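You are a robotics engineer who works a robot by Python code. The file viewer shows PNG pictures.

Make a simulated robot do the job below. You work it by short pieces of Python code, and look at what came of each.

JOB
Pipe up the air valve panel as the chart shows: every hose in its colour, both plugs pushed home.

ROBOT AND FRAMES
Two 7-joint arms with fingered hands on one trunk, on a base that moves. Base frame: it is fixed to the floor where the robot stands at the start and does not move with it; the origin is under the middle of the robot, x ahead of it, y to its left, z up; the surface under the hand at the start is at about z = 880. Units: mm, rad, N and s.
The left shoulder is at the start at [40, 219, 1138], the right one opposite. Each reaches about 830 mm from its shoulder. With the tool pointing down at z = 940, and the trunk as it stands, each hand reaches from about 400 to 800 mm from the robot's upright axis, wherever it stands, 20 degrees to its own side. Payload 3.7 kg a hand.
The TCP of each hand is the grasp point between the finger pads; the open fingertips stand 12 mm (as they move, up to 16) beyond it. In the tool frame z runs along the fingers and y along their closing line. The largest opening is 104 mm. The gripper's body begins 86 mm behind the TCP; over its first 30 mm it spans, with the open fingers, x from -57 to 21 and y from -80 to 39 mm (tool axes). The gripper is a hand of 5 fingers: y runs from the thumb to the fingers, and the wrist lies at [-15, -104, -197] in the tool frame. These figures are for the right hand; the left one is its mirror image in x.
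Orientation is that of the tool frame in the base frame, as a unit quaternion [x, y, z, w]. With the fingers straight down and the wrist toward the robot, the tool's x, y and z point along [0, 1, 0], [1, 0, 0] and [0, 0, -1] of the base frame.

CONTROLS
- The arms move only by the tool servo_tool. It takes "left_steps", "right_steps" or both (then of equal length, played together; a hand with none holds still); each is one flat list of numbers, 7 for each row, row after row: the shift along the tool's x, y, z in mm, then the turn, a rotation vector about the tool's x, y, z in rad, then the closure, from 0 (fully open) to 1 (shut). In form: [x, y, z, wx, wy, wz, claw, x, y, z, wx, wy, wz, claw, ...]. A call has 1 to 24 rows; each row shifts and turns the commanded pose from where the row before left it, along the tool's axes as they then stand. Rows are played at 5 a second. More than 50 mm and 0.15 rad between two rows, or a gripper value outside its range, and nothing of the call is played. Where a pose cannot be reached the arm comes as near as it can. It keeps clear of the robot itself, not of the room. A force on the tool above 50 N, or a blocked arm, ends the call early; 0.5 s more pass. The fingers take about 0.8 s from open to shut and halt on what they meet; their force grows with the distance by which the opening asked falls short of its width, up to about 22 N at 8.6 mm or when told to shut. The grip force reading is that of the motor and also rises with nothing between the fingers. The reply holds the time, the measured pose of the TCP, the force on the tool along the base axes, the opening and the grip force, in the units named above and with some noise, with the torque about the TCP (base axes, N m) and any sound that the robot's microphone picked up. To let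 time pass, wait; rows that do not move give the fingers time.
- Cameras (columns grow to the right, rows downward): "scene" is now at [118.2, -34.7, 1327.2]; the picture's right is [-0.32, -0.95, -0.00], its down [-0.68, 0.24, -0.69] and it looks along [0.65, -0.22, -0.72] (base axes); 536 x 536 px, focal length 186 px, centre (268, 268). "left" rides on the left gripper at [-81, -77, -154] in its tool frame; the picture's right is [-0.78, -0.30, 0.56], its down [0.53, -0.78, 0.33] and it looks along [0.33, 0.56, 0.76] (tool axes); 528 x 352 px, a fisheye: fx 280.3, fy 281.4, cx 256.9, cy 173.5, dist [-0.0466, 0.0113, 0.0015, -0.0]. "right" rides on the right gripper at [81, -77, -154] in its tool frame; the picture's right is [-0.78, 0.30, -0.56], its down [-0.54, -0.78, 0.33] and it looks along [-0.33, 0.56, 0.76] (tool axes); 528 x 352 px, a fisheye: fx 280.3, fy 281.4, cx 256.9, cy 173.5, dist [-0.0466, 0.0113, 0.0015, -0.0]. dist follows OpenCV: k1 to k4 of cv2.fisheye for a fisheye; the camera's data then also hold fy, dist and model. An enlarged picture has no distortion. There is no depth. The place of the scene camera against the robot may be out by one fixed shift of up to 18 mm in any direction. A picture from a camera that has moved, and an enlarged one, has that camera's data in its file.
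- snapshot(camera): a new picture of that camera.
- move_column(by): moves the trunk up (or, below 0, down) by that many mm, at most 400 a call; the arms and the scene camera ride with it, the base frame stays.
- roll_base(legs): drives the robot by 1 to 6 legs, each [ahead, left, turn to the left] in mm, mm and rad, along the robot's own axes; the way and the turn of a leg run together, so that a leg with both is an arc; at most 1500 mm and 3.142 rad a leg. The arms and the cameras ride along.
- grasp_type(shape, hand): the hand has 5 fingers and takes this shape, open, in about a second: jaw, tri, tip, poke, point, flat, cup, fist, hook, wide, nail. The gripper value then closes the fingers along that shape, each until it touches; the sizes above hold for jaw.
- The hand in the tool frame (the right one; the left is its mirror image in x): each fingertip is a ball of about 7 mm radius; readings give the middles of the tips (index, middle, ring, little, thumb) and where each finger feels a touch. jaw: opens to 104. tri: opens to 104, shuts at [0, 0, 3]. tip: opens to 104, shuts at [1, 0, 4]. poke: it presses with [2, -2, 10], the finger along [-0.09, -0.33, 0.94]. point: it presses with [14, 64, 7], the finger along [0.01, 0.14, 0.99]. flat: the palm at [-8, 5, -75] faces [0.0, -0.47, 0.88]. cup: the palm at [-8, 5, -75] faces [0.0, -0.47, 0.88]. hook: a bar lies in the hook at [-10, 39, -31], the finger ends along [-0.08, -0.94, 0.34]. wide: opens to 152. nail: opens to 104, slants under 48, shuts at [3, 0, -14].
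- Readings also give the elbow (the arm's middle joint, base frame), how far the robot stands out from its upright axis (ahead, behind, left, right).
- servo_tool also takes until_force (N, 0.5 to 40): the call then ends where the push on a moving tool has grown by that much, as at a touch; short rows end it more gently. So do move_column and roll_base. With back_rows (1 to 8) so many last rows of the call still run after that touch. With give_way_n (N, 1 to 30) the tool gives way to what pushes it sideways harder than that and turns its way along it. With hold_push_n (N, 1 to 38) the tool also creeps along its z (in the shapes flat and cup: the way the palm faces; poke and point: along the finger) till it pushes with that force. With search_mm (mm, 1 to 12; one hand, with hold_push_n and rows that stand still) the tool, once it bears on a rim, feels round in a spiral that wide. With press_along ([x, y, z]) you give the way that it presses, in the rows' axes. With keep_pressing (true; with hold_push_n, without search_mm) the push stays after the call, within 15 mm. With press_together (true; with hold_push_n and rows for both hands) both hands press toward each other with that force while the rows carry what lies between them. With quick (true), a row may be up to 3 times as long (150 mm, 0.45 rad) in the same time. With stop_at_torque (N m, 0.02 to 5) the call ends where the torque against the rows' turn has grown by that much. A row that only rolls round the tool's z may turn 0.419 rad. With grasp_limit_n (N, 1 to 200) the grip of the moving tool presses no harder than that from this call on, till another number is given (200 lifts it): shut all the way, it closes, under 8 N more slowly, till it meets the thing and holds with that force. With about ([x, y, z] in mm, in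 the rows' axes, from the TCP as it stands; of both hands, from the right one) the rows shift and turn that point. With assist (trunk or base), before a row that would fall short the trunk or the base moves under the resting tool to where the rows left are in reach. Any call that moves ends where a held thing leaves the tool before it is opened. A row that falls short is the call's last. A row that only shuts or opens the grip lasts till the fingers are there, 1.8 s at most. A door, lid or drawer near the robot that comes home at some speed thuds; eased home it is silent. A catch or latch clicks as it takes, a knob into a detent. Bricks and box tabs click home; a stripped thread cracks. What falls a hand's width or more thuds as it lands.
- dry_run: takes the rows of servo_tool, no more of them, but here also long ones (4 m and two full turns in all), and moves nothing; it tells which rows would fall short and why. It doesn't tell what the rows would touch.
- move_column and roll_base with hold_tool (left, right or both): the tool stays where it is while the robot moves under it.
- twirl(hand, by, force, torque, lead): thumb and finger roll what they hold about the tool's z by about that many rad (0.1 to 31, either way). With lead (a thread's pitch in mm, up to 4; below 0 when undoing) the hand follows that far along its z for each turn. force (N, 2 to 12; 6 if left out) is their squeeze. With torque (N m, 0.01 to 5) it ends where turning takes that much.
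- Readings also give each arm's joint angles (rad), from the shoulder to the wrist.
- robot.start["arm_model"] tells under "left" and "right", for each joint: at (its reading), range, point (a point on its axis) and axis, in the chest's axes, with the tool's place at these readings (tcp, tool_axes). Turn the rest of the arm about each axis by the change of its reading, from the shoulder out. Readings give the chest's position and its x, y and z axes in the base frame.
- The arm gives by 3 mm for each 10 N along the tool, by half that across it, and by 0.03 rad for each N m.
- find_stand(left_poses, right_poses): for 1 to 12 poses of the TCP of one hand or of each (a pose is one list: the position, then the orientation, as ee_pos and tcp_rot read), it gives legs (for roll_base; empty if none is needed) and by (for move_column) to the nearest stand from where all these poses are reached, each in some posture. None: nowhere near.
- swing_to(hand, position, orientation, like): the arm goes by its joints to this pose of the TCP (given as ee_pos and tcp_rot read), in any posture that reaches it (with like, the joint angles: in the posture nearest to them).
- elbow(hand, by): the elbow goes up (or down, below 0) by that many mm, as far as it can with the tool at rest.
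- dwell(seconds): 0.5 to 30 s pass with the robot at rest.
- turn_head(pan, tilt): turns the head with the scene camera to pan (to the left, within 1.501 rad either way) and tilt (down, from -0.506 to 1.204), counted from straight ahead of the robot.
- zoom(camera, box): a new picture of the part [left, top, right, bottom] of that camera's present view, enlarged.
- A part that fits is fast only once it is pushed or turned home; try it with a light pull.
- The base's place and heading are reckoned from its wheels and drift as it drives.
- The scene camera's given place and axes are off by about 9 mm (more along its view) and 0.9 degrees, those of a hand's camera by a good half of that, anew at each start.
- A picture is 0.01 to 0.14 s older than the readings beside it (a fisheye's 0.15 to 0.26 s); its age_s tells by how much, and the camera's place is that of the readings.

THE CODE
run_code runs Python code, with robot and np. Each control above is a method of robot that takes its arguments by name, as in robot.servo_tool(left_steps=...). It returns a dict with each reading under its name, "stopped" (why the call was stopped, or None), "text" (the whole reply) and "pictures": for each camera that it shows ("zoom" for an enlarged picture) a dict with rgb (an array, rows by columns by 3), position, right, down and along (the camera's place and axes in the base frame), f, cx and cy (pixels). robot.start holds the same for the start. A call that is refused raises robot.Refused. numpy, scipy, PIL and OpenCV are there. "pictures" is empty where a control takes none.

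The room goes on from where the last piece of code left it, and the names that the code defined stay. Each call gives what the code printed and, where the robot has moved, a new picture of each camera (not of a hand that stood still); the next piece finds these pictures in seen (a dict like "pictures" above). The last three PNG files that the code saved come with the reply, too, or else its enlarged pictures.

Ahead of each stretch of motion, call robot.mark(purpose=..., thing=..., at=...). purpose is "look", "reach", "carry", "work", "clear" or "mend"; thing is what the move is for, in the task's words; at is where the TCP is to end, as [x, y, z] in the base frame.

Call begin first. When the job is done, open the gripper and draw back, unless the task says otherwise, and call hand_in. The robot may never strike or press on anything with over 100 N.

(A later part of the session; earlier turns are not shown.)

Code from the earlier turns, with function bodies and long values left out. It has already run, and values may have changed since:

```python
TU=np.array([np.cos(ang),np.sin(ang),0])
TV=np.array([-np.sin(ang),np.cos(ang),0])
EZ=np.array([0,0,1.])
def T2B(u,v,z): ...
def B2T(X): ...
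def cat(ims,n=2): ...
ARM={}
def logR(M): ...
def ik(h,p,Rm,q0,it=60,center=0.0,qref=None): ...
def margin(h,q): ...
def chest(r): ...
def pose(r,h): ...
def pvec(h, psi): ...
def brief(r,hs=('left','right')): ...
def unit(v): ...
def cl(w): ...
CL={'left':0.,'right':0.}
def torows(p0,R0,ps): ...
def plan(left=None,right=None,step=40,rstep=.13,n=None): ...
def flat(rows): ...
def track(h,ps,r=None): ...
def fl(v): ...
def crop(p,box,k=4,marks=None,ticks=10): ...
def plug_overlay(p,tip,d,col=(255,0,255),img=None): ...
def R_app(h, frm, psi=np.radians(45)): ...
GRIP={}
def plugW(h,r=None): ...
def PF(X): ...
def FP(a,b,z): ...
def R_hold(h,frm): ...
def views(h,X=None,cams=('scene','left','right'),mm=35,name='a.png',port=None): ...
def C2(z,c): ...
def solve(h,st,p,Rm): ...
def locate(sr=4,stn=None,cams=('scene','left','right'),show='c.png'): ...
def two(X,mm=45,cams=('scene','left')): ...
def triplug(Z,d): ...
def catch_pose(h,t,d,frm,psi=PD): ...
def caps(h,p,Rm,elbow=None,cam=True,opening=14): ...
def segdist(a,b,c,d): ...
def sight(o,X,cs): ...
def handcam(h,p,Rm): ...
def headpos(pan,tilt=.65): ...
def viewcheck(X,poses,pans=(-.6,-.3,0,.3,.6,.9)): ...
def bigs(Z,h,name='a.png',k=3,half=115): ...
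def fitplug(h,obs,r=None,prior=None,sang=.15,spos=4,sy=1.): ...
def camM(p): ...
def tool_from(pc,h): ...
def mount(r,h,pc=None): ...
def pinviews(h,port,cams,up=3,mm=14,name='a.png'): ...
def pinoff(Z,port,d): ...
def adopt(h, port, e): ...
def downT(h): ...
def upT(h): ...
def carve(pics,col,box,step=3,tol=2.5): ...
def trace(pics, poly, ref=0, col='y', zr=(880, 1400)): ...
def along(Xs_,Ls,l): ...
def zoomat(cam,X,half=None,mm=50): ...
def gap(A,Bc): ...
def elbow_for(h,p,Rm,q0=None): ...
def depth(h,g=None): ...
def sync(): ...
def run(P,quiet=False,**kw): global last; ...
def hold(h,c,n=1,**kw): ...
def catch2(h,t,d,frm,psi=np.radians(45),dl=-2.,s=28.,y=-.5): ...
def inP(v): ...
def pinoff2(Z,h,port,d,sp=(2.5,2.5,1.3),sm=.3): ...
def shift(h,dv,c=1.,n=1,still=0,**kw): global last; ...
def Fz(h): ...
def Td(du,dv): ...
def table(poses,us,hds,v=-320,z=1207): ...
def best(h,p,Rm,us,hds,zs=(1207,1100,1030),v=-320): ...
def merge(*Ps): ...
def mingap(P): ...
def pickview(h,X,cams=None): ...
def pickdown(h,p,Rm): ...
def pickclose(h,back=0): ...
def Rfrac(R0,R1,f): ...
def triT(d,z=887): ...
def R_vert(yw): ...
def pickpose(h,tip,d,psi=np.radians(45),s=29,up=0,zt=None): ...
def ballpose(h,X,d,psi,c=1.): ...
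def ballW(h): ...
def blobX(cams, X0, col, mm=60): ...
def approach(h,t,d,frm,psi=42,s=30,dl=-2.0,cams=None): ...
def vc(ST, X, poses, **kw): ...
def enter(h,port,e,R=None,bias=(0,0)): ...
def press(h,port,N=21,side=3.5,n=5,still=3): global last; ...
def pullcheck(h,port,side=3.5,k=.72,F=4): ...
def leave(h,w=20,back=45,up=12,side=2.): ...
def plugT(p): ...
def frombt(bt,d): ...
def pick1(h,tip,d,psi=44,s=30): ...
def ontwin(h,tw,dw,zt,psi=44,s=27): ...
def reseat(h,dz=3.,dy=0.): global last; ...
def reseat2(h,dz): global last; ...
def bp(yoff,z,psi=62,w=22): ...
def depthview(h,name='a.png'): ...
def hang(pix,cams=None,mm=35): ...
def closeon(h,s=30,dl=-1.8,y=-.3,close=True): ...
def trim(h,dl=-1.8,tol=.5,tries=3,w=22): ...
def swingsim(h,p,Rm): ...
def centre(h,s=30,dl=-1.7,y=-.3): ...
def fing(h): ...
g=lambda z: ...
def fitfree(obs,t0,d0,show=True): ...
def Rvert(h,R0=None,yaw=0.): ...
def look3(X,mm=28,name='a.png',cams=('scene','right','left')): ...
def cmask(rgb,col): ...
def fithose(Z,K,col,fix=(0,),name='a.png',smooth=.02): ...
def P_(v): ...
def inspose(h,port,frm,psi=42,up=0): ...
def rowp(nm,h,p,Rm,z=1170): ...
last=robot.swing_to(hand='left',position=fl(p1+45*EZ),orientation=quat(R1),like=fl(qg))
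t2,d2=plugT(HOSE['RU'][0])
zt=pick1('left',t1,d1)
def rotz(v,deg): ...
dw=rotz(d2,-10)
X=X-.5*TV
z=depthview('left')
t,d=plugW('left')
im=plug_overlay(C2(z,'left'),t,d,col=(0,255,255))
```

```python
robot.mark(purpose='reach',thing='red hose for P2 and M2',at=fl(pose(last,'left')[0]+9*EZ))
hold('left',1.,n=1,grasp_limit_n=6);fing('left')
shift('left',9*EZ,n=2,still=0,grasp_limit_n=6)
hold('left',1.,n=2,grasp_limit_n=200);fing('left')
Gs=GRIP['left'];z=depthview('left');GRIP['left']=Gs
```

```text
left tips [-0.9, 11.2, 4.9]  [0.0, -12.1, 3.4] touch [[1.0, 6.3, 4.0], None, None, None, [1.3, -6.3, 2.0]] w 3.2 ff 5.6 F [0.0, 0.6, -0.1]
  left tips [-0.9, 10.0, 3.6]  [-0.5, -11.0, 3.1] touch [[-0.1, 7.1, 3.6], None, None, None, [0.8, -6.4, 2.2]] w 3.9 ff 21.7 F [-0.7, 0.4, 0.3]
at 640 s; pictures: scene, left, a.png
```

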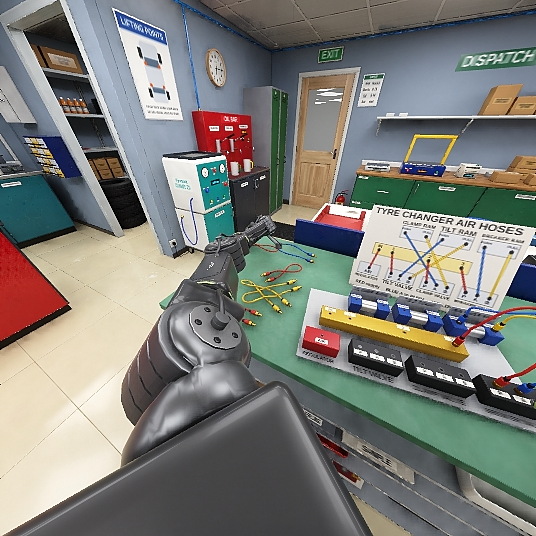

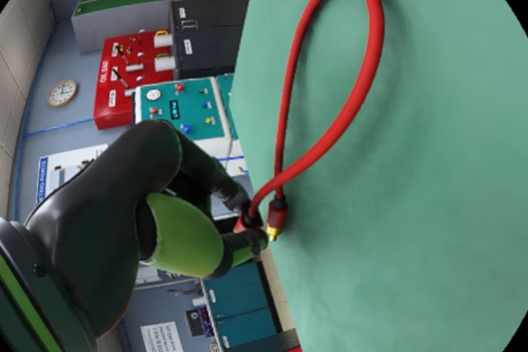

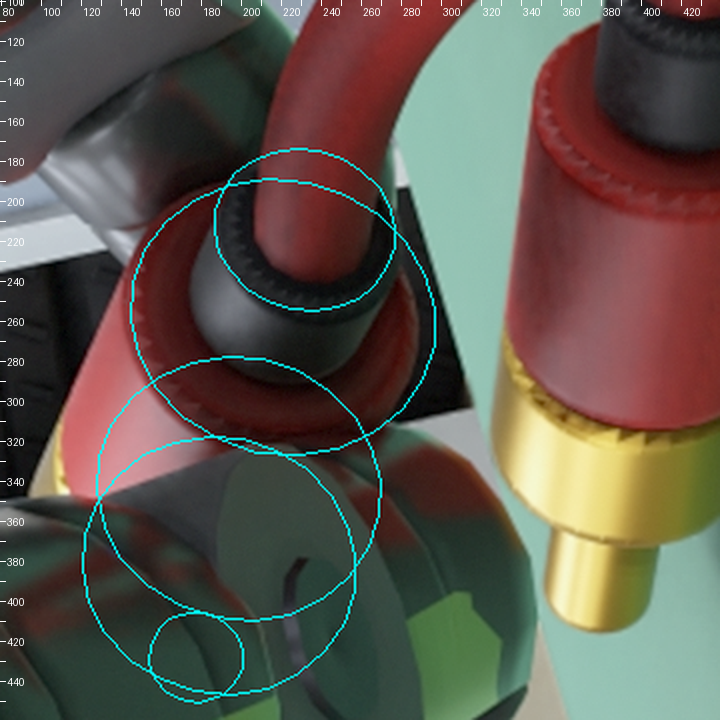

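```python
fitplug('left',[(z,'left',47,(229,216)),(z,'left',39,(211,253)),(z,'left',21,(169,316))],sy=.7,sang=.3);depth('left')
t,d=plugW('left');im=plug_overlay(C2(z,'left'),t,d,col=(0,255,255));crop(g(dict(z,rgb=np.array(im))),(60,100,420,460),2).save('a.png')
```

```text
left tip [22.3  4.2 18.8] centre [ 0.3  0.1 -1.2] y0 -0.1 psi 47.6 side 7.8 res/sigma [ 0.1  0.2 -0.  -0.1  0.2  0.2]
   left depth offset -4.3 (+ is outward), grip 27.3 from tip, y 0.4
at 640 s; pictures: a.png
```

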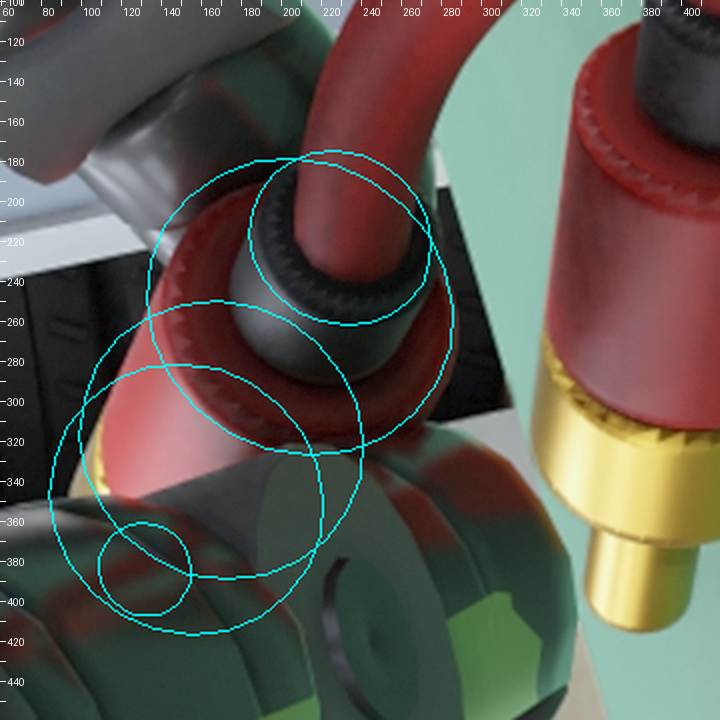

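```python
p,Rm=pose(last,'left');print(B2T(ballW('left')))
robot.mark(purpose='mend',thing='red plug too deep in the pinch',at=fl(p-7*EZ))
dz=899.6-ballW('left')[2]
shift('left',dz*EZ,n=3,still=0,grasp_limit_n=4)
shift('left',0*EZ,c=cl(14),n=1,still=1,grasp_limit_n=4);print(B2T(ballW('left')));fing('left')
z=depthview('left')
```

```text
[ 34.8 468.1 906.5]
[ 33.7 468.6 900.3]
  left tips [0.1, 14.9, 5.0]  [-0.5, -15.6, 2.8] touch None w 11.8 ff 0.1 F [-0.2, -0.3, 0.3]
at 643 s; pictures: scene, left, a.png
```

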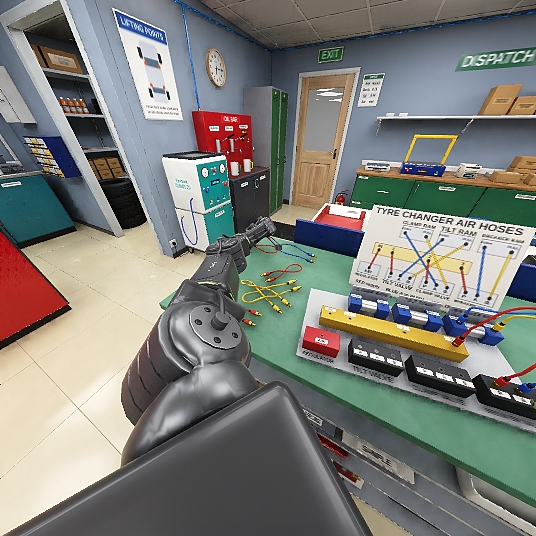

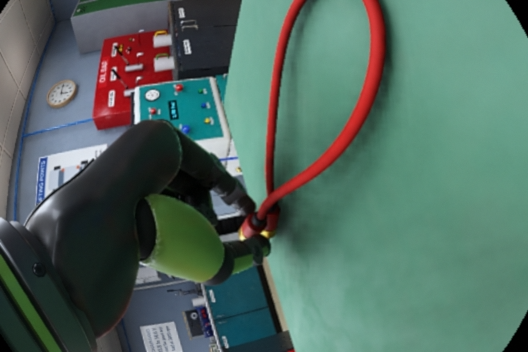

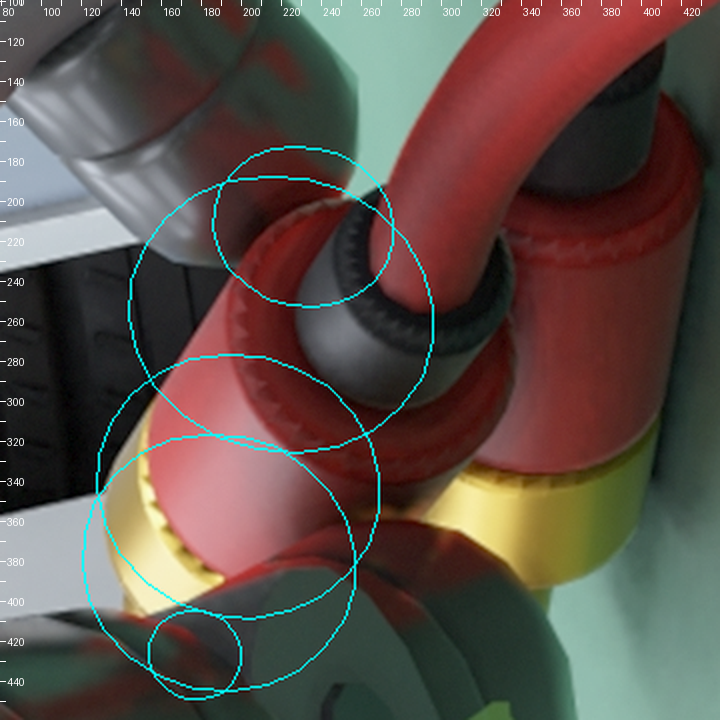

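```python
shift('left',-.6*EZ,c=cl(14),n=1,still=0)
hold('left',1.,n=1,grasp_limit_n=6);fing('left');print(B2T(ballW('left')))
z=depthview('left')
```

```text
left tips [-1.5, 11.0, 3.3]  [-0.1, -12.6, 3.2] touch [[0.2, 6.1, 3.6], None, None, None, [-1.2, -8.1, 3.3]] w 7.5 ff 5.8 F [0.0, 0.3, -0.2]
[ 35.2 468.1 899.7]
at 644 s; pictures: scene, left, a.png
```

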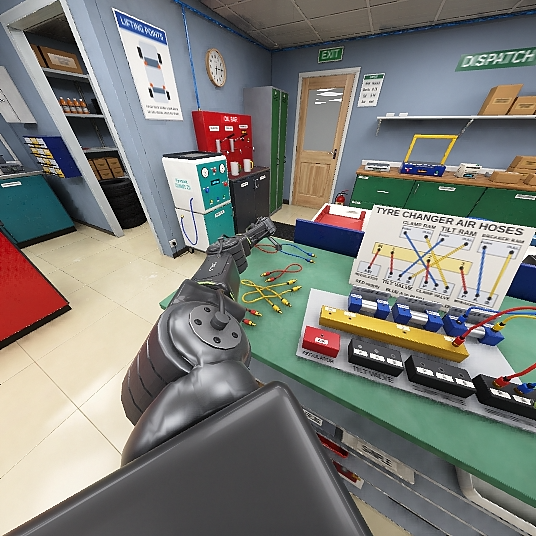

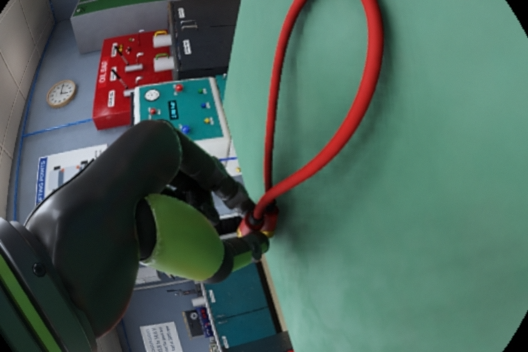

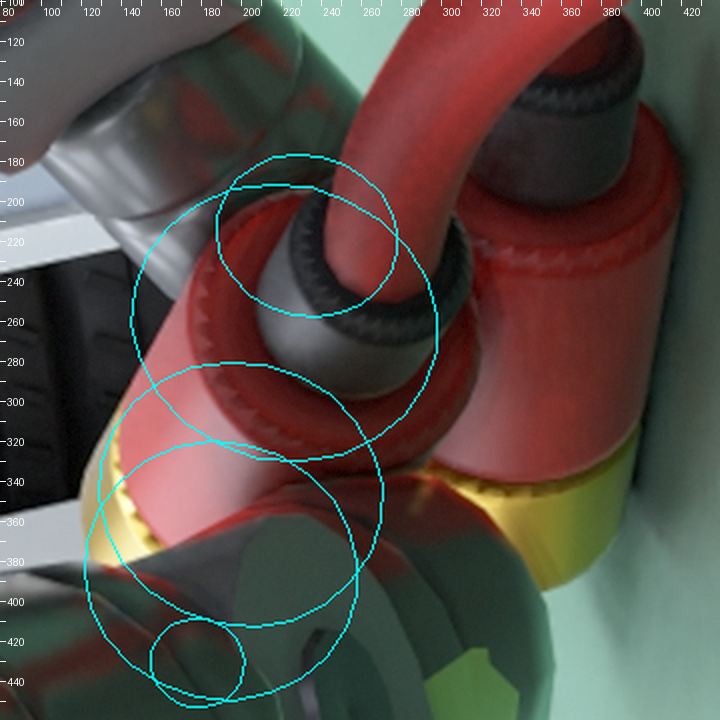

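```python
robot.mark(purpose='carry',thing='red hose for P2 and M2',at=fl(pose(last,'left')[0]+9*EZ))
shift('left',9*EZ,n=2,still=0,grasp_limit_n=6)
hold('left',1.,n=1,grasp_limit_n=200);fing('left')
z=depthview('left')
```

```text
left tips [-1.3, 10.3, 4.5]  [-0.8, -12.2, 2.4] touch [[-0.6, 6.5, 4.6], None, None, None, [-1.1, -7.1, 2.8]] w 7.2 ff 22.0 F [0.3, -0.2, 0.7]
at 646 s; pictures: scene, left, a.png
```

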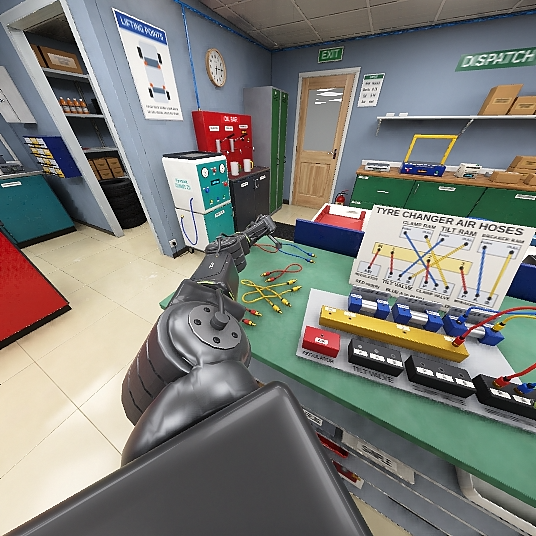

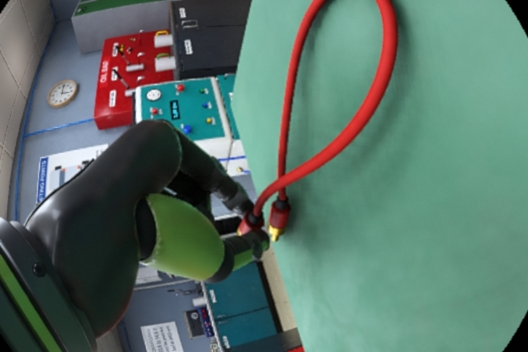

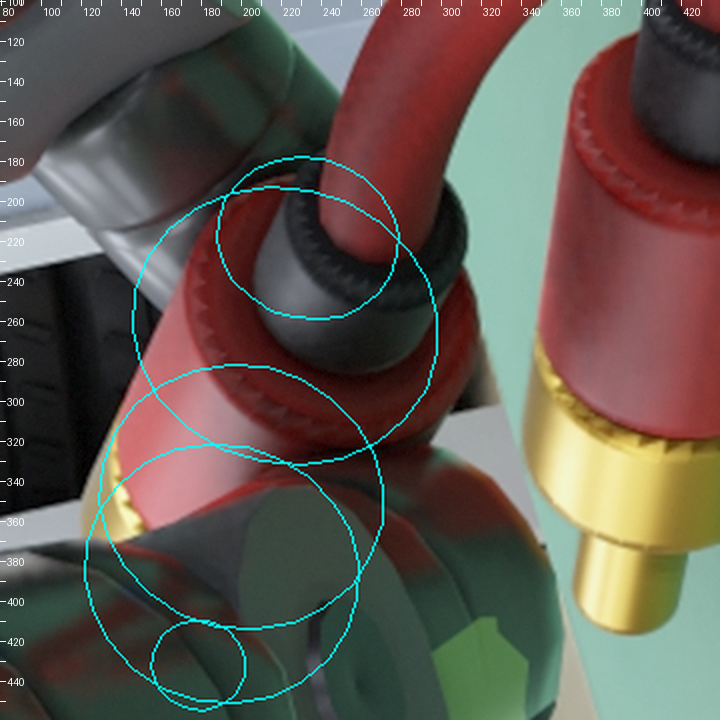

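```python
fitplug('left',[(z,'left',47,(263,210)),(z,'left',39,(241,253)),(z,'left',21,(200,318))],sy=.7,sang=.3);depth('left')
def R_roll(h,az,al):
    # boot points to azimuth az (deg, T frame), elevation al; thumb underneath
    b=np.cos(np.radians(al))*Td(np.cos(np.radians(az)),np.sin(np.radians(az)))+np.sin(np.radians(al))*EZ
    yw=unit(EZ-b*b[2]) if al<89 else -Td(np.cos(np.radians(az)),np.sin(np.radians(az)))
    d=GRIP[h][1];yt=unit(np.array([0,1.,0])-d*d[1])
    return np.c_[-b,yw,np.cross(-b,yw)]@np.c_[d,yt,np.cross(d,yt)].T
R0=pose(last,'left')[1];Rins=R_hold('left',-100)
angd=lambda A,B:np.degrees(np.linalg.norm(logR(A.T@B)))
for X in (T2B(330,300,1270),T2B(380,250,1270)):
  for al in(20,45):
    print(np.round(B2T(X)),al,' '.join('az%d m%.2f r%d/%d|'%(az,solve('left',chest(last),X,R_roll('left',az,al))[0],angd(R0,R_roll('left',az,al)),angd(Rins,R_roll('left',az,al))) for az in(0,-25,-50,-75,-100)))
```

```text
left tip [20.8  2.6 21.1] centre [-1.4 -0.5  1.1] y0 -0.6 psi 47.9 side 5.9 res/sigma [-0.1  0.3  0.  -0.2  0.1  0.4]
   left depth offset -1.5 (+ is outward), grip 27.6 from tip, y -0.2
[ 330.  300. 1270.] 20 az0 m0.36 r92/110| az-25 m0.11 r92/93| az-50 m0.11 r97/80| az-75 m0.34 r107/71| az-100 m0.60 r119/70|
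[ 330.  300. 1270.] 45 az0 m0.16 r98/99| az-25 m0.09 r93/78| az-50 m0.19 r93/60| az-75 m0.30 r98/47| az-100 m0.60 r107/45|
[ 380.  250. 1270.] 20 az0 m0.27 r92/110| az-25 m-1.00 r92/93| az-50 m-1.00 r97/80| az-75 m0.09 r107/71| az-100 m0.43 r119/70|
[ 380.  250. 1270.] 45 az0 m0.21 r98/99| az-25 m0.08 r93/78| az-50 m-1.00 r93/60| az-75 m0.17 r98/47| az-100 m0.50 r107/45|
at 646 s; pictures: none, as the robot has not moved
```

```python
ST=chest(last)
for X in (T2B(80,430,1100),T2B(110,410,1260),T2B(260,330,1290)):
    print(np.round(B2T(X)),' '.join('az%d m%.2f|'%(az,solve('left',ST,X,R_roll('left',az,40))[0]) for az in(0,-25,-50,-75,-100)))
print('holder')
for u,v in((400,260),(440,240),(480,220),(520,200),(560,180)):
    print(u,v,' '.join('az%d m%.2f|'%(az,solve('left',ST,T2B(u,v,1280),R_roll('left',az,45))[0]) for az in(-75,-90,-105,-120)))
print('catch')
G=GRIP['right']
for u,v in((380,160),(420,140),(460,120),(500,100),(540,80)):
    print(u,v,' '.join('frm%d m%.2f|'%(f,solve('right',ST,*catch2('right',T2B(u,v,975),-EZ,f,np.radians(42))[:2])[0]) for f in(20,40,60,80)))
```

```text
[  80.  430. 1100.] az0 m0.51| az-25 m0.27| az-50 m0.31| az-75 m0.24| az-100 m-1.00|
[ 110.  410. 1260.] az0 m0.45| az-25 m0.53| az-50 m0.43| az-75 m0.31| az-100 m-1.00|
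[ 260.  330. 1290.] az0 m0.05| az-25 m0.31| az-50 m0.38| az-75 m0.31| az-100 m0.60|
holder
400 260 az-75 m0.19| az-90 m0.37| az-105 m0.58| az-120 m0.60|
440 240 az-75 m0.09| az-90 m0.25| az-105 m0.44| az-120 m0.60|
480 220 az-75 m-1.00| az-90 m0.14| az-105 m0.32| az-120 m0.53|
520 200 az-75 m-1.00| az-90 m0.06| az-105 m0.22| az-120 m0.42|
560 180 az-75 m-1.00| az-90 m-1.00| az-105 m0.14| az-120 m0.32|
catch
380 160 frm20 m-1.00| frm40 m-1.00| frm60 m-1.00| frm80 m-1.00|
420 140 frm20 m-1.00| frm40 m-1.00| frm60 m-1.00| frm80 m0.06|
460 120 frm20 m-1.00| frm40 m-1.00| frm60 m0.11| frm80 m0.20|
500 100 frm20 m-1.00| frm40 m0.07| frm60 m0.23| frm80 m0.32|
540 80 frm20 m-1.00| frm40 m0.19| frm60 m0.36| frm80 m0.45|
at 646 s; pictures: none, as the robot has not moved
```

```python
from scipy.spatial.transform import Rotation as Ro, RotationSpline
def flow(h,W,v=40,w=.125,rin=3,rout=5,c0=None,start=None):
    p0,R0=start or pose(last,h);Ps=[p0]+[x[0] for x in W];Rs=[R0]+[x[1] for x in W];Cs=[CL[h] if c0 is None else c0]+[x[2] for x in W]
    seg=[max(np.linalg.norm(Ps[i+1]-Ps[i])/v,np.linalg.norm(logR(Rs[i].T@Rs[i+1]))/w,.3) for i in range(len(W))];T=np.r_[0,np.cumsum(seg)]
    from scipy.interpolate import PchipInterpolator
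    fp=PchipInterpolator(T,np.array(Ps)) if len(T)>2 else (lambda t:Ps[0]+(Ps[1]-Ps[0])*t/T[1]);fr=RotationSpline(T,Ro.from_matrix(np.array(Rs)))
    for k in(1,1.08,1.16,1.25,1.35,1.5,1.8):
        N=int(np.ceil(T[-1]*k+(rin+rout)/2));i=np.arange(N)+.5;sp=np.minimum(1,np.minimum(i/rin,(N-i)/rout));ts=np.cumsum(sp);ts=ts/ts[-1]*T[-1]
        out=[(np.array(fp(t)),fr(t).as_matrix(),float(np.interp(t,T,Cs))) for t in ts];o=[(p0,R0)]+out
        if max(np.linalg.norm(o[j+1][0]-o[j][0]) for j in range(N))<48.5 and max(np.linalg.norm(logR(o[j][1].T@o[j+1][1])) for j in range(N))<.146: break
    return out
def qpath(h,ps,every=3):
    c,Cm=chest(last);q=np.array(last[h+'_joint angles'])
    for i,(p_,R_,_) in enumerate(ps):
        q,e,er=ik(h,Cm.T@(p_-c),Cm.T@R_,q,it=20,center=.03)
        if i%every==0 or i==len(ps)-1: print('   ',i,np.round(B2T(p_)).astype(int),np.array2string(q,precision=2),'m %.2f e %.0f'%(margin(h,q),e))
Ra=R_roll('left',5,30)
W=[(T2B(60,445,1000),Rfrac(R0,Ra,.3),1.),(T2B(90,420,1130),Rfrac(R0,Ra,.8),1.),(T2B(115,405,1262),R_roll('left',-22,40),1.),(T2B(270,335,1292),R_roll('left',-72,45),1.),(T2B(420,255,1292),R_roll('left',-108,45),1.),(T2B(560,195,1292),R_roll('left',-126,45),1.)]
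PLf=flow('left',W,v=42,rout=5.5);print(len(PLf));qpath('left',PLf)
rows=torows(*pose(last,'left'),PLf);print(robot.dry_run(left_steps=flat(rows[:24]))['text'][:400])
```

```text
35
    0 [ 37 468 915] [ 0.86  1.18 -0.71  0.65  0.35 -0.98  0.24] m 0.62 e 0
    3 [ 52 453 968] [ 0.58  1.44 -0.66  1.11  0.39 -1.08  0.73] m 0.93 e 0
    6 [  67  438 1029] [ 0.46  1.64 -0.7   1.4   0.27 -1.2   1.33] m 0.81 e 0
    9 [  80  428 1084] [ 0.48  1.68 -0.73  1.54  0.1  -1.41  1.74] m 0.59 e 0
    12 [  94  417 1154] [ 0.57  1.81 -0.77  1.68  0.1  -1.44  2.04] m 0.57 e 0
    15 [ 111  408 1254] [ 0.83  2.02 -0.82  1.77  0.26 -1.09  2.13] m 0.54 e 0
    18 [ 153  387 1279] [ 1.06  2.14 -0.94  1.84  0.4  -0.68  2.07] m 0.42 e 0
    21 [ 228  355 1290] [ 1.    2.27 -0.91  1.88  0.74 -0.26  1.85] m 0.30 e 0
    24 [ 308  315 1292] [ 0.73  2.42 -0.88  1.87  0.88  0.28  1.86] m 0.15 e 0
    27 [ 399  266 1292] [ 0.66  2.38 -0.78  1.91  0.77  0.54  1.96] m 0.19 e 0
    30 [ 500  219 1292] [ 0.56  2.26 -0.53  2.    0.71  0.5   2.  ] m 0.31 e 0
    33 [ 556  197 1292] [ 0.42  2.18 -0.32  2.04  0.7   0.44  2.02] m 0.39 e 0
    34 [ 560  195 1292] [ 0.41  2.17 -0.3   2.04  0.69  0.43  2.03] m 0.39 e 0
every row is in reach
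left fingertips at the last pose, as now bent (base frame): [[678.0, -174.0, 1296.0], [628.0, -208.0, 1315.0], [611.0, -205.0, 1308.0], [599.0, -203.0, 1303.0], [678.0, -192.0, 1282.0]]
at 646 s; pictures: scene
```

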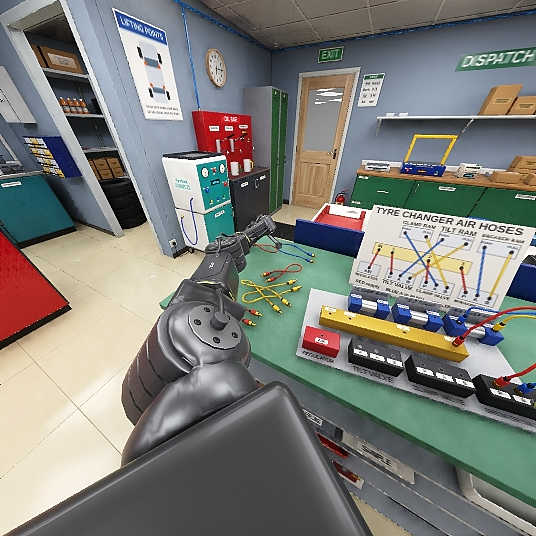

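```python
RRc=R_app('right',70,np.radians(42));pRc=T2B(625,75,1050)
robot.mark(purpose='carry',thing='red hose for P2 and M2',at=fl(W[-1][0]))
last=robot.turn_head(pan=.55,tilt=.6);sync()
F1=flow('left',W[:3],v=42,rin=2,rout=4);run({'left':F1});fing('left');brief(last)
ok=last['left_touch'] and last['left_touch'][0] and last['left_touch'][4] and not last['stopped']
if ok:
    F2=flow('left',W[3:],v=42,rin=5.5,rout=5.5)
    pr,Rr=pose(last,'right');FR=flow('right',[(pr+30*EZ-45*TV-60*TU,Rfrac(Rr,RRc,.3),cl(32)),(pRc,RRc,cl(32))],v=25)
    P=merge({'left':F2},{'right':FR});print(len(F2),len(FR));mingap(P);run(P);fing('left');brief(last)
    last=robot.dwell(seconds=1.);sync()
z=depthview('left')
```

```text
left err [ 0.9 -1.8 -0.5] rot 0.005
  left tips [-1.3, 10.3, 4.5]  [1.7, -12.5, 2.6] touch [[-1.1, 6.2, 4.3], None, None, None, [1.3, -7.1, 3.0]] w 5.8 ff 22.0 F [-0.8, 0.3, -0.3]
t 651.6 stopped None base T [ 542.9 -320.9] hd 54.8 chest z 1171.8
  left T [ 116.1  403.4 1261.5] F [-0.8, 0.3, -0.3] w 5.8 ff 22.0 q [ 0.81  2.09 -0.84  1.78  0.28 -0.98  2.2 ]
  right T [ 875.7  104.2 1002.3] F [-0.1, 0.2, -0.4] w 33.0 ff 0.1 q [ 0.76  0.69 -1.04  2.08 -0.02 -0.89  2.42]
22 15
  min hand gap 200 at row 21
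   left err [-1.4  0.3 -0. ] rot 0.005
   right err [-1.6 -0.6 -1.7] rot 0.005
  left tips [-1.3, 10.3, 4.5]  [0.5, -11.7, 3.0] touch [[-0.2, 7.1, 3.9], None, None, None, [-0.1, -7.2, 2.7]] w 5.9 ff 22.1 F [-0.2, -0.5, -0.3]
t 658.8 stopped None base T [ 542.9 -320.9] hd 54.8 chest z 1173.9
  left T [ 558.6  195.1 1292. ] F [-0.2, -0.5, -0.3] w 5.9 ff 22.1 q [ 0.46  2.11 -0.31  2.04  0.51  0.4   2.18]
  right T [ 623.5   74.2 1048.3] F [0.0, 0.1, 0.2] w 33.0 ff 0.0 q [ 1.42  0.33 -1.37  2.04  0.97 -0.98  1.65]
at 664 s; pictures: scene, right, left, a.png
```

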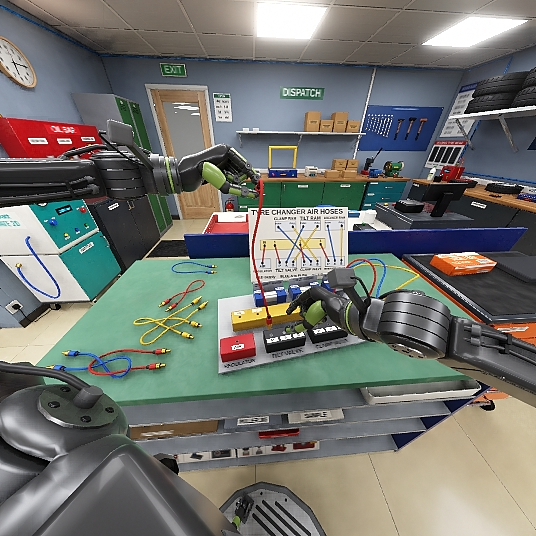

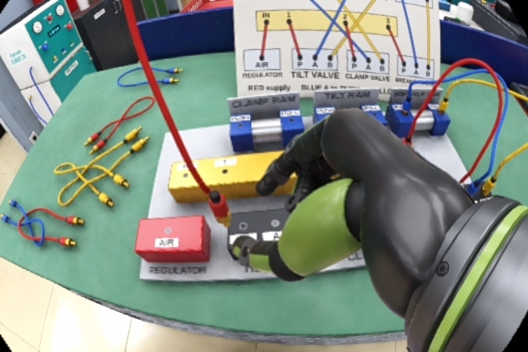

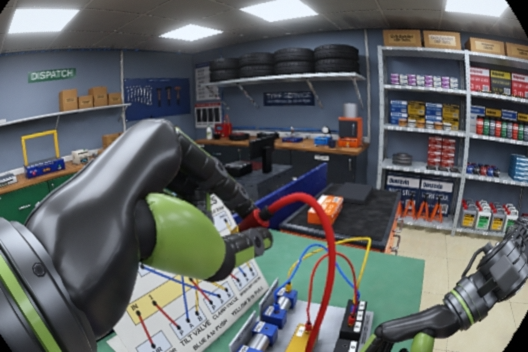

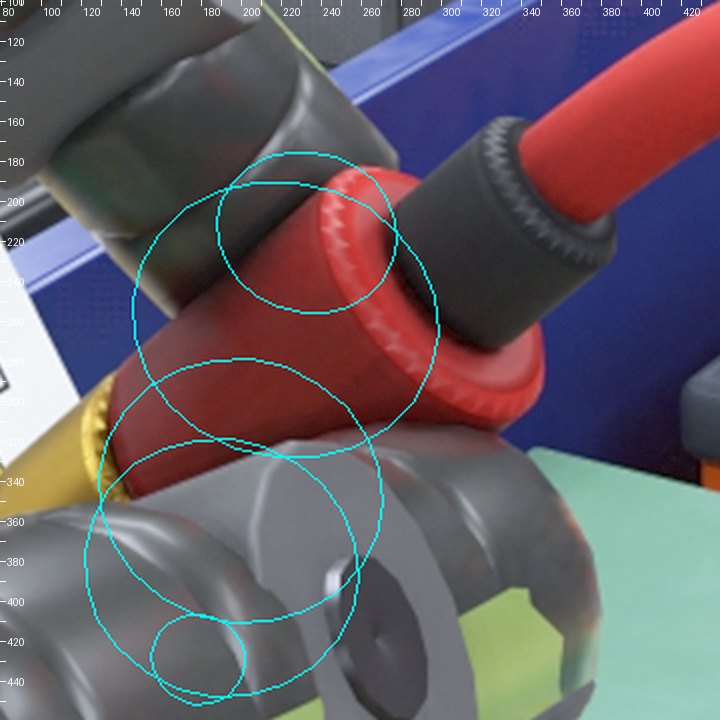

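```python
fitplug('left',[(z,'left',47,(348,198)),(z,'left',39,(290,246)),(z,'left',21,(172,335))],sy=.7,sang=.8);depth('left')
Z=hang({'scene':(269,322),'right':(219,209)},cams=('scene','right'),mm=30)
```

```text
left tip [28.3  0.5 10.3] centre [-0.9 -0.2  3.3] y0 -0.1 psi 76.5 side 1.3 res/sigma [-0.1  0.2 -0.  -0.2  0.   0. ]
   left depth offset -0.4 (+ is outward), grip 29.6 from tip, y -0.1
[  81.1  -21.1 1009.6] [2.1, 2.1]
['scene', 'right']
at 671 s; pictures: a.png
```

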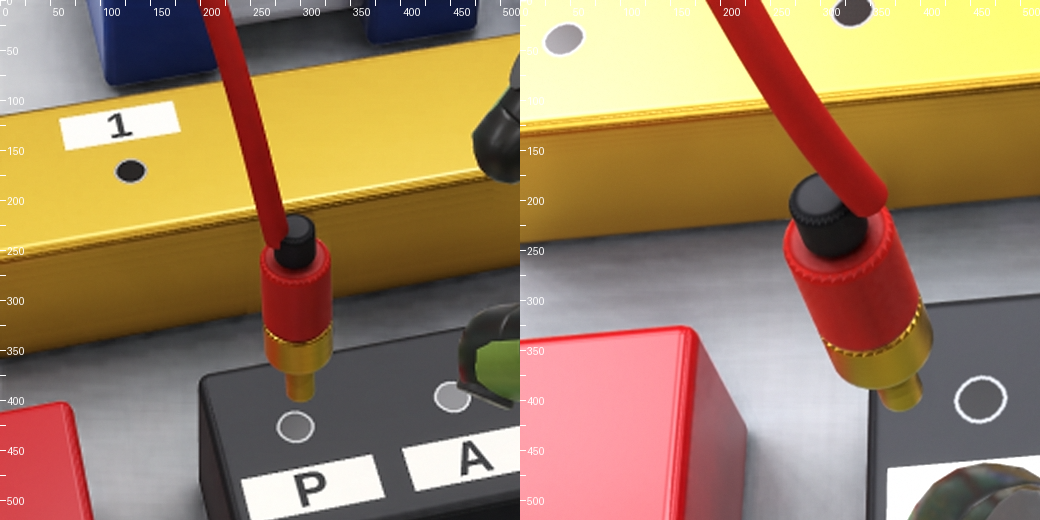

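```python
Z=look3(FP(81,-21,1010),mm=30,cams=('scene','right'))
def autoplug(Z,t0,d0,col,show=None,it=2):
    # fit the plug to the colour masks: body and brass parts
    return t0,d0
t,d=FP(82,-21,985),-EZ
p1,R1,n1=catch2('right',t,d,66,np.radians(42),dl=-1.5,s=30)
P=plan(right=[(p1-32*n1,R1,cl(40)),(p1-6*n1,R1,cl(40))],step=26);track('right',P['right'])
robot.mark(purpose='reach',thing='hanging red plug for P2',at=fl(p1))
run(P)
Z=views('right',cams=('scene','right'),mm=28,name='b.png')
cat([crop(g(z),(0,0,520,520),1,ticks=20) for z in Z.values()],2).save('a.png');fing('left')
```

```text
track right end [ 1.29  0.19 -1.38  1.96  0.77 -1.06  1.73] min margin 0.50 maxerr 0.0
   right err [ 0.6 -0.1  1.5] rot 0.009
views ['scene', 'right']
  left tips [-1.3, 10.3, 4.5]  [-4.6, -11.6, 3.4] touch [[-0.7, 6.3, 3.9], None, None, None, [-3.1, -6.7, 3.2]] w 5.6 ff 21.9 F [0.5, -0.4, 0.7]
at 683 s; pictures: scene, right, b.png, a.png
```

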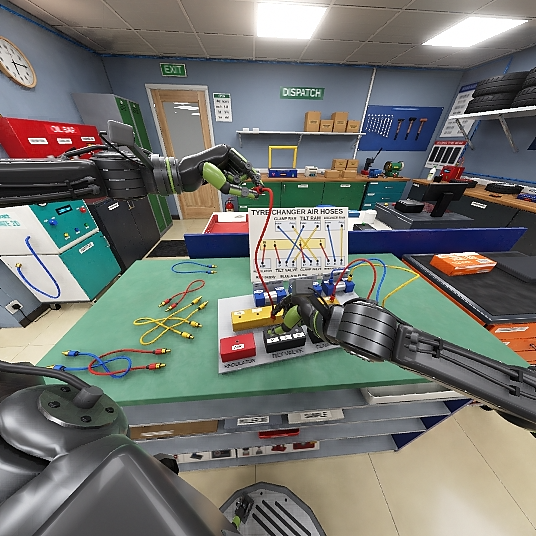

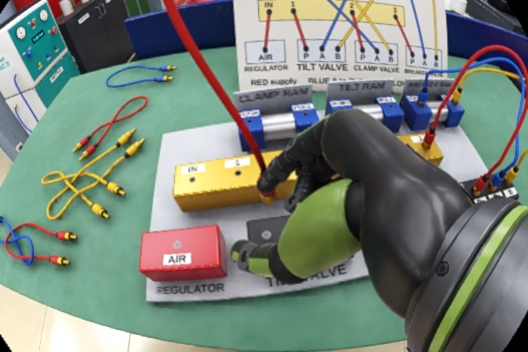

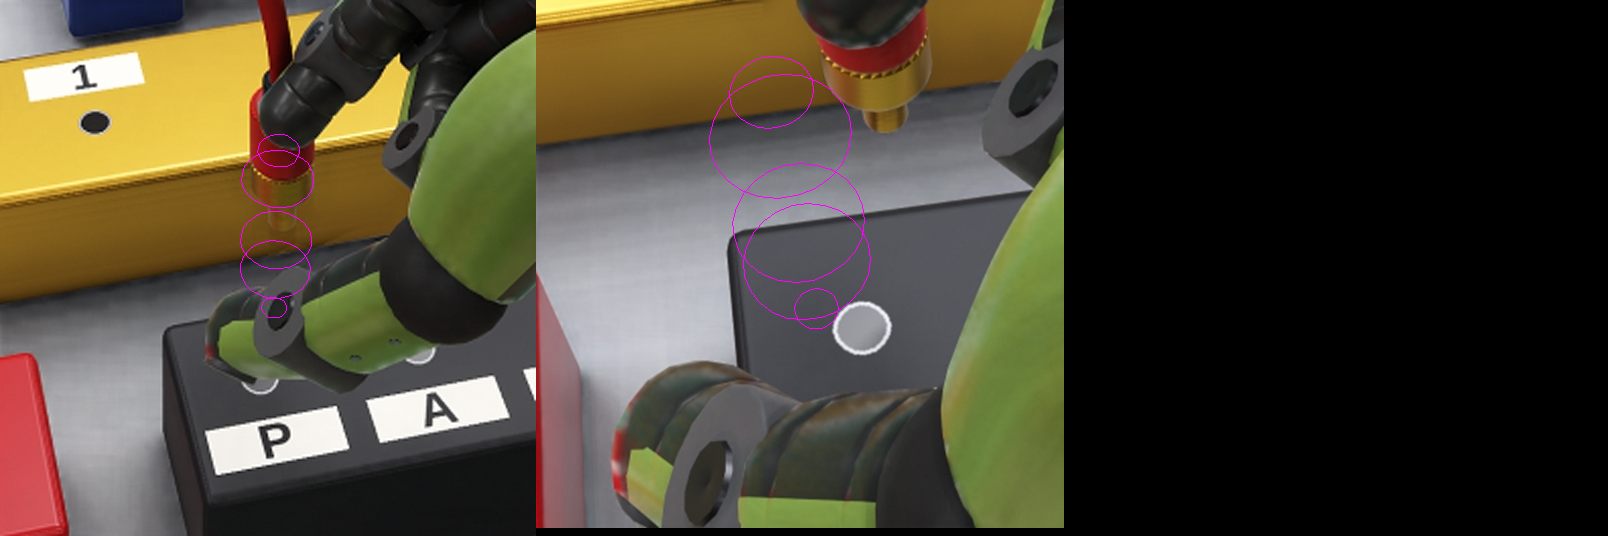

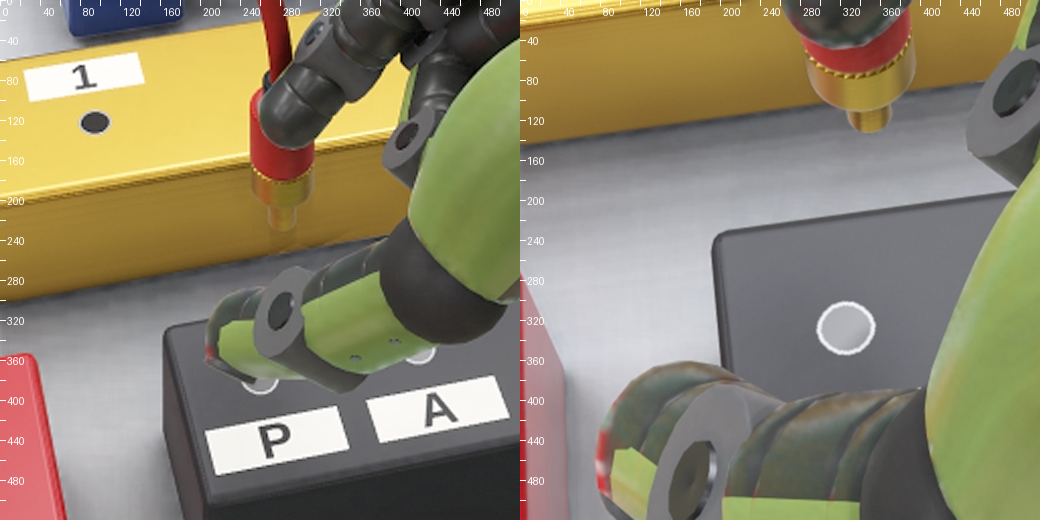

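```python
print(np.round(ARM['left']['rng'],2).tolist())
def R_roll(h,az,al,psi=None,up=1):
    b=np.cos(np.radians(al))*Td(np.cos(np.radians(az)),np.sin(np.radians(az)))+np.sin(np.radians(al))*EZ
    yw=up*unit(EZ-b*b[2]);d=GRIP[h][1] if psi is None else pvec(h,np.radians(psi));yt=unit(np.array([0,1.,0])-d*d[1])
    return np.c_[-b,yw,np.cross(-b,yw)]@np.c_[d,yt,np.cross(d,yt)].T
ST=chest(last);pl,Rl=pose(last,'left');c,Cm=ST
def near(h,p,Rm,n=6):
    q=np.array(last[h+'_joint angles']);p0,R0=pose(last,h);mm=9
    for f in np.arange(1,n+1)/n:
        q,e,er=ik(h,Cm.T@(p0+(p-p0)*f-c),Cm.T@Rfrac(R0,Rm,f),q,it=16,center=.1);mm=min(mm,margin(h,q) if e<1 and er<.01 else -1)
    return mm,q
for X in(T2B(560,195,1330),T2B(500,220,1330),T2B(560,120,1330)):
  for al in(0,-15):
    print(np.round(B2T(X)),al,' '.join('az%d m%.2f r%d|'%(az,near('left',X,R_roll('left',az,al,45))[0],angd(Rl,R_roll('left',az,al,45))) for az in(-80,-100,-120,-140,-160)))
```

```text
[[-1.15, 2.97], [-0.4, 2.57], [-2.57, 2.57], [0.03, 2.51], [-2.86, 2.86], [-2.01, 2.01], [-3.0, 3.0]]
[ 560.  195. 1330.] 0 az-80 m-1.00 r69| az-100 m0.12 r58| az-120 m0.34 r51| az-140 m0.47 r52| az-160 m0.51 r59|
[ 560.  195. 1330.] -15 az-80 m-1.00 r80| az-100 m0.08 r71| az-120 m0.35 r66| az-140 m0.45 r66| az-160 m0.49 r72|
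[ 500.  220. 1330.] 0 az-80 m-1.00 r69| az-100 m0.10 r58| az-120 m0.42 r51| az-140 m0.49 r52| az-160 m0.53 r59|
[ 500.  220. 1330.] -15 az-80 m0.10 r80| az-100 m-1.00 r71| az-120 m0.41 r66| az-140 m0.47 r66| az-160 m0.51 r72|
[ 560.  120. 1330.] 0 az-80 m-1.00 r69| az-100 m-1.00 r58| az-120 m-1.00 r51| az-140 m0.33 r52| az-160 m0.46 r59|
[ 560.  120. 1330.] -15 az-80 m-1.00 r80| az-100 m-1.00 r71| az-120 m0.16 r66| az-140 m0.34 r66| az-160 m0.44 r72|
at 683 s; pictures: none, as the robot has not moved
```

```python
Rh=R_roll('left',-130,-12,45);ph=T2B(570,195,1352)
FL=flow('left',[(ph,Rh,1.)],v=20,w=.13,rin=3,rout=5.5)
pr,Rr=pose(last,'right');nh=unit(n1*[1,1,0]);FR=flow('right',[(pr-45*nh,Rr,cl(40))],v=20,rin=1,rout=2);FR+=[FR[-1]]*(len(FL)-len(FR))
robot.mark(purpose='mend',thing='red plug turning in the left pinch',at=fl(ph))
run({'left':FL+[FL[-1]]*4,'right':FR+[FR[-1]]*4});fing('left');brief(last)
Gs=GRIP['left'];z=depthview('left',name='c.png');GRIP['left']=Gs
```

```text
left err [-1.4 -2.  -0.6] rot 0.007
   right err [-1.5 -0.7 -2.1] rot 0.002
  left tips [-1.3, 10.3, 4.5]  [1.4, -12.8, 2.7] touch [[-0.7, 7.0, 4.2], None, None, None, [0.3, -6.6, 2.6]] w 5.6 ff 22.6 F [-0.1, 0.3, 0.3]
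t 687.8 stopped None base T [ 542.9 -320.9] hd 54.8 chest z 1169.6
  left T [ 568.9  192.8 1351.4] F [-0.1, 0.3, 0.3] w 5.6 ff 22.6 q [ 1.26  1.51 -1.06  1.96  1.05  0.78  0.65]
  right T [ 632.7   84.5 1016.8] F [-0.6, -0.1, 0.5] w 38.6 ff 0.1 q [ 1.35  0.33 -1.41  2.02  0.85 -0.98  1.7 ]
at 690 s; pictures: scene, right, left, c.png
```

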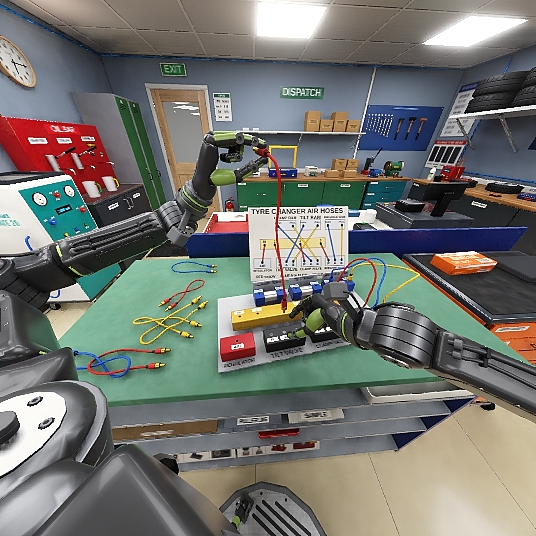

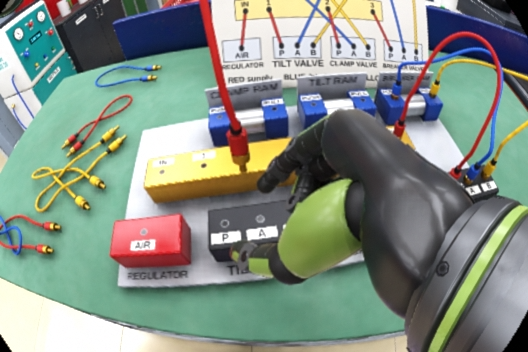

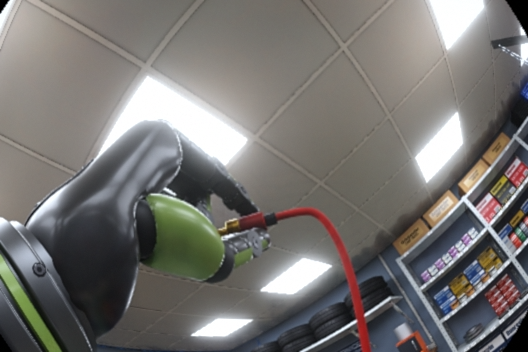

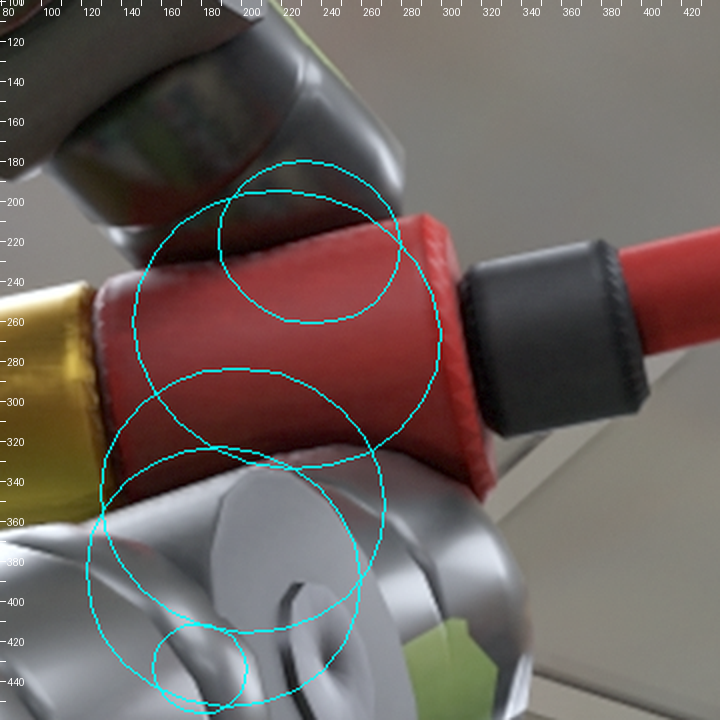

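```python
fitplug('left',[(z,'left',47,(387,262)),(z,'left',39,(305,278)),(z,'left',21,(130,303))],prior=(np.array([26.,0,-12]),pvec('left',np.radians(118))),sy=.7,sang=.8);depth('left')
Z=hang({'scene':(283,303),'right':(238,147)},cams=('scene','right'),mm=30)
Gs=GRIP['left'];z=depthview('left',name='c.png');GRIP['left']=Gs
```

```text
left tip [ 18.9   0.5 -20.9] centre [-0.9 -0.5  1.7] y0 -0.5 psi 138.7 side 1.9 res/sigma [-0.1  0.1  0.3 -0.2 -0.2  0.2]
   left depth offset -1.6 (+ is outward), grip 31.4 from tip, y -0.5
[ 121.1    3.7 1037.1] [2.5, 2.5]
['scene', 'right']
at 698 s; pictures: a.png, c.png
```

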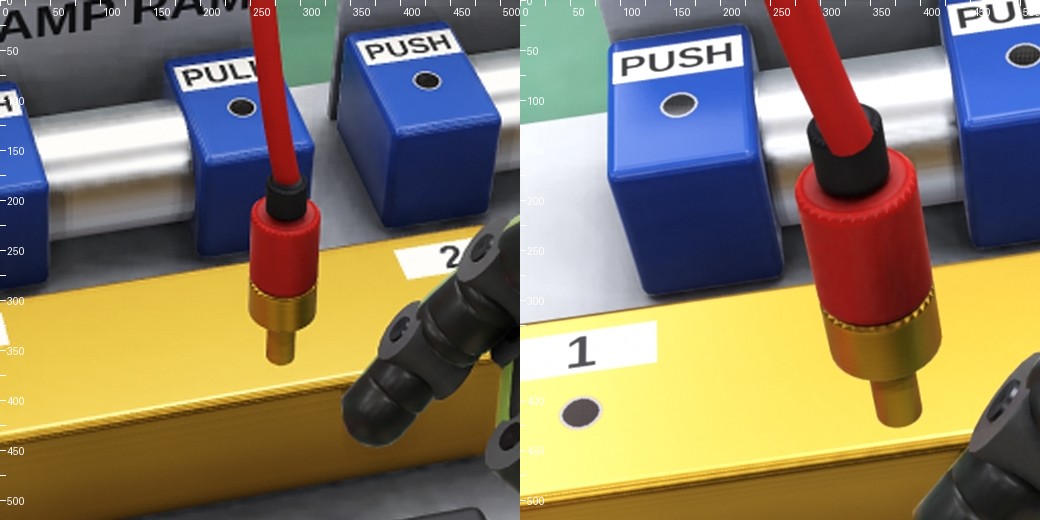

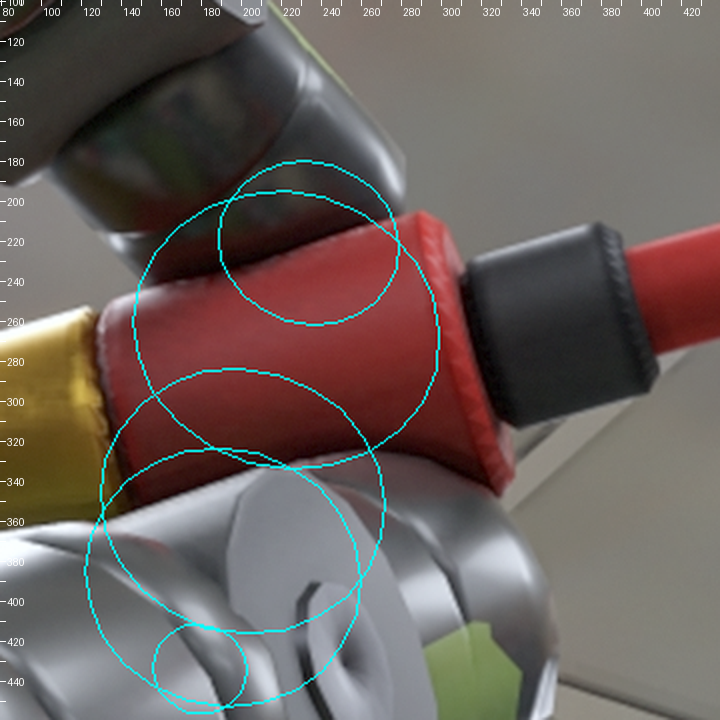

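```python
ST=chest(last);c,Cm=ST;pl,Rl=pose(last,'left')
for X in(pl,T2B(570,170,1360)):
  for al in(-35,-50):
    print(np.round(B2T(X)),al,' '.join('az%d m%.2f r%d|'%(az,near('left',X,R_roll('left',az,al,38))[0],angd(Rl,R_roll('left',az,al,38))) for az in(-120,-135,-150,-165)))
```

```text
[ 569.  193. 1351.] -35 az-120 m0.53 r28| az-135 m0.57 r22| az-150 m0.60 r26| az-165 m0.62 r36|
[ 569.  193. 1351.] -50 az-120 m0.56 r41| az-135 m0.58 r37| az-150 m0.57 r40| az-165 m0.47 r46|
[ 570.  170. 1360.] -35 az-120 m0.45 r28| az-135 m0.55 r22| az-150 m0.58 r26| az-165 m0.61 r36|
[ 570.  170. 1360.] -50 az-120 m0.54 r41| az-135 m0.57 r37| az-150 m0.59 r40| az-165 m0.52 r46|
at 698 s; pictures: none, as the robot has not moved
```

```python
Rh=R_roll('left',-128,-50,38);ph=T2B(572,180,1368)
FL=flow('left',[(ph,Rh,1.)],v=20,w=.11,rin=2,rout=4)
robot.mark(purpose='mend',thing='red plug turned in the left pinch',at=fl(ph))
run({'left':FL});fing('left')
last=robot.dwell(seconds=12);sync();fing('left')
Gs=GRIP['left'];z=depthview('left',name='c.png');GRIP['left']=Gs
```

```text
left err [ 1.5  0.3 -1.4] rot 0.007
  left tips [-1.3, 10.3, 4.5]  [-1.9, -11.8, 2.8] touch [[-0.9, 5.9, 4.6], None, None, None, [-2.4, -7.1, 2.7]] w 5.6 ff 22.2 F [0.5, 0.3, -0.1]
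  left tips [-1.3, 10.3, 4.5]  [0.2, -12.2, 3.1] touch [[-1.0, 7.1, 3.4], None, None, None, [-0.2, -6.8, 2.2]] w 4.9 ff 21.8 F [-0.5, 0.0, -0.2]
at 715 s; pictures: scene, left, c.png
```

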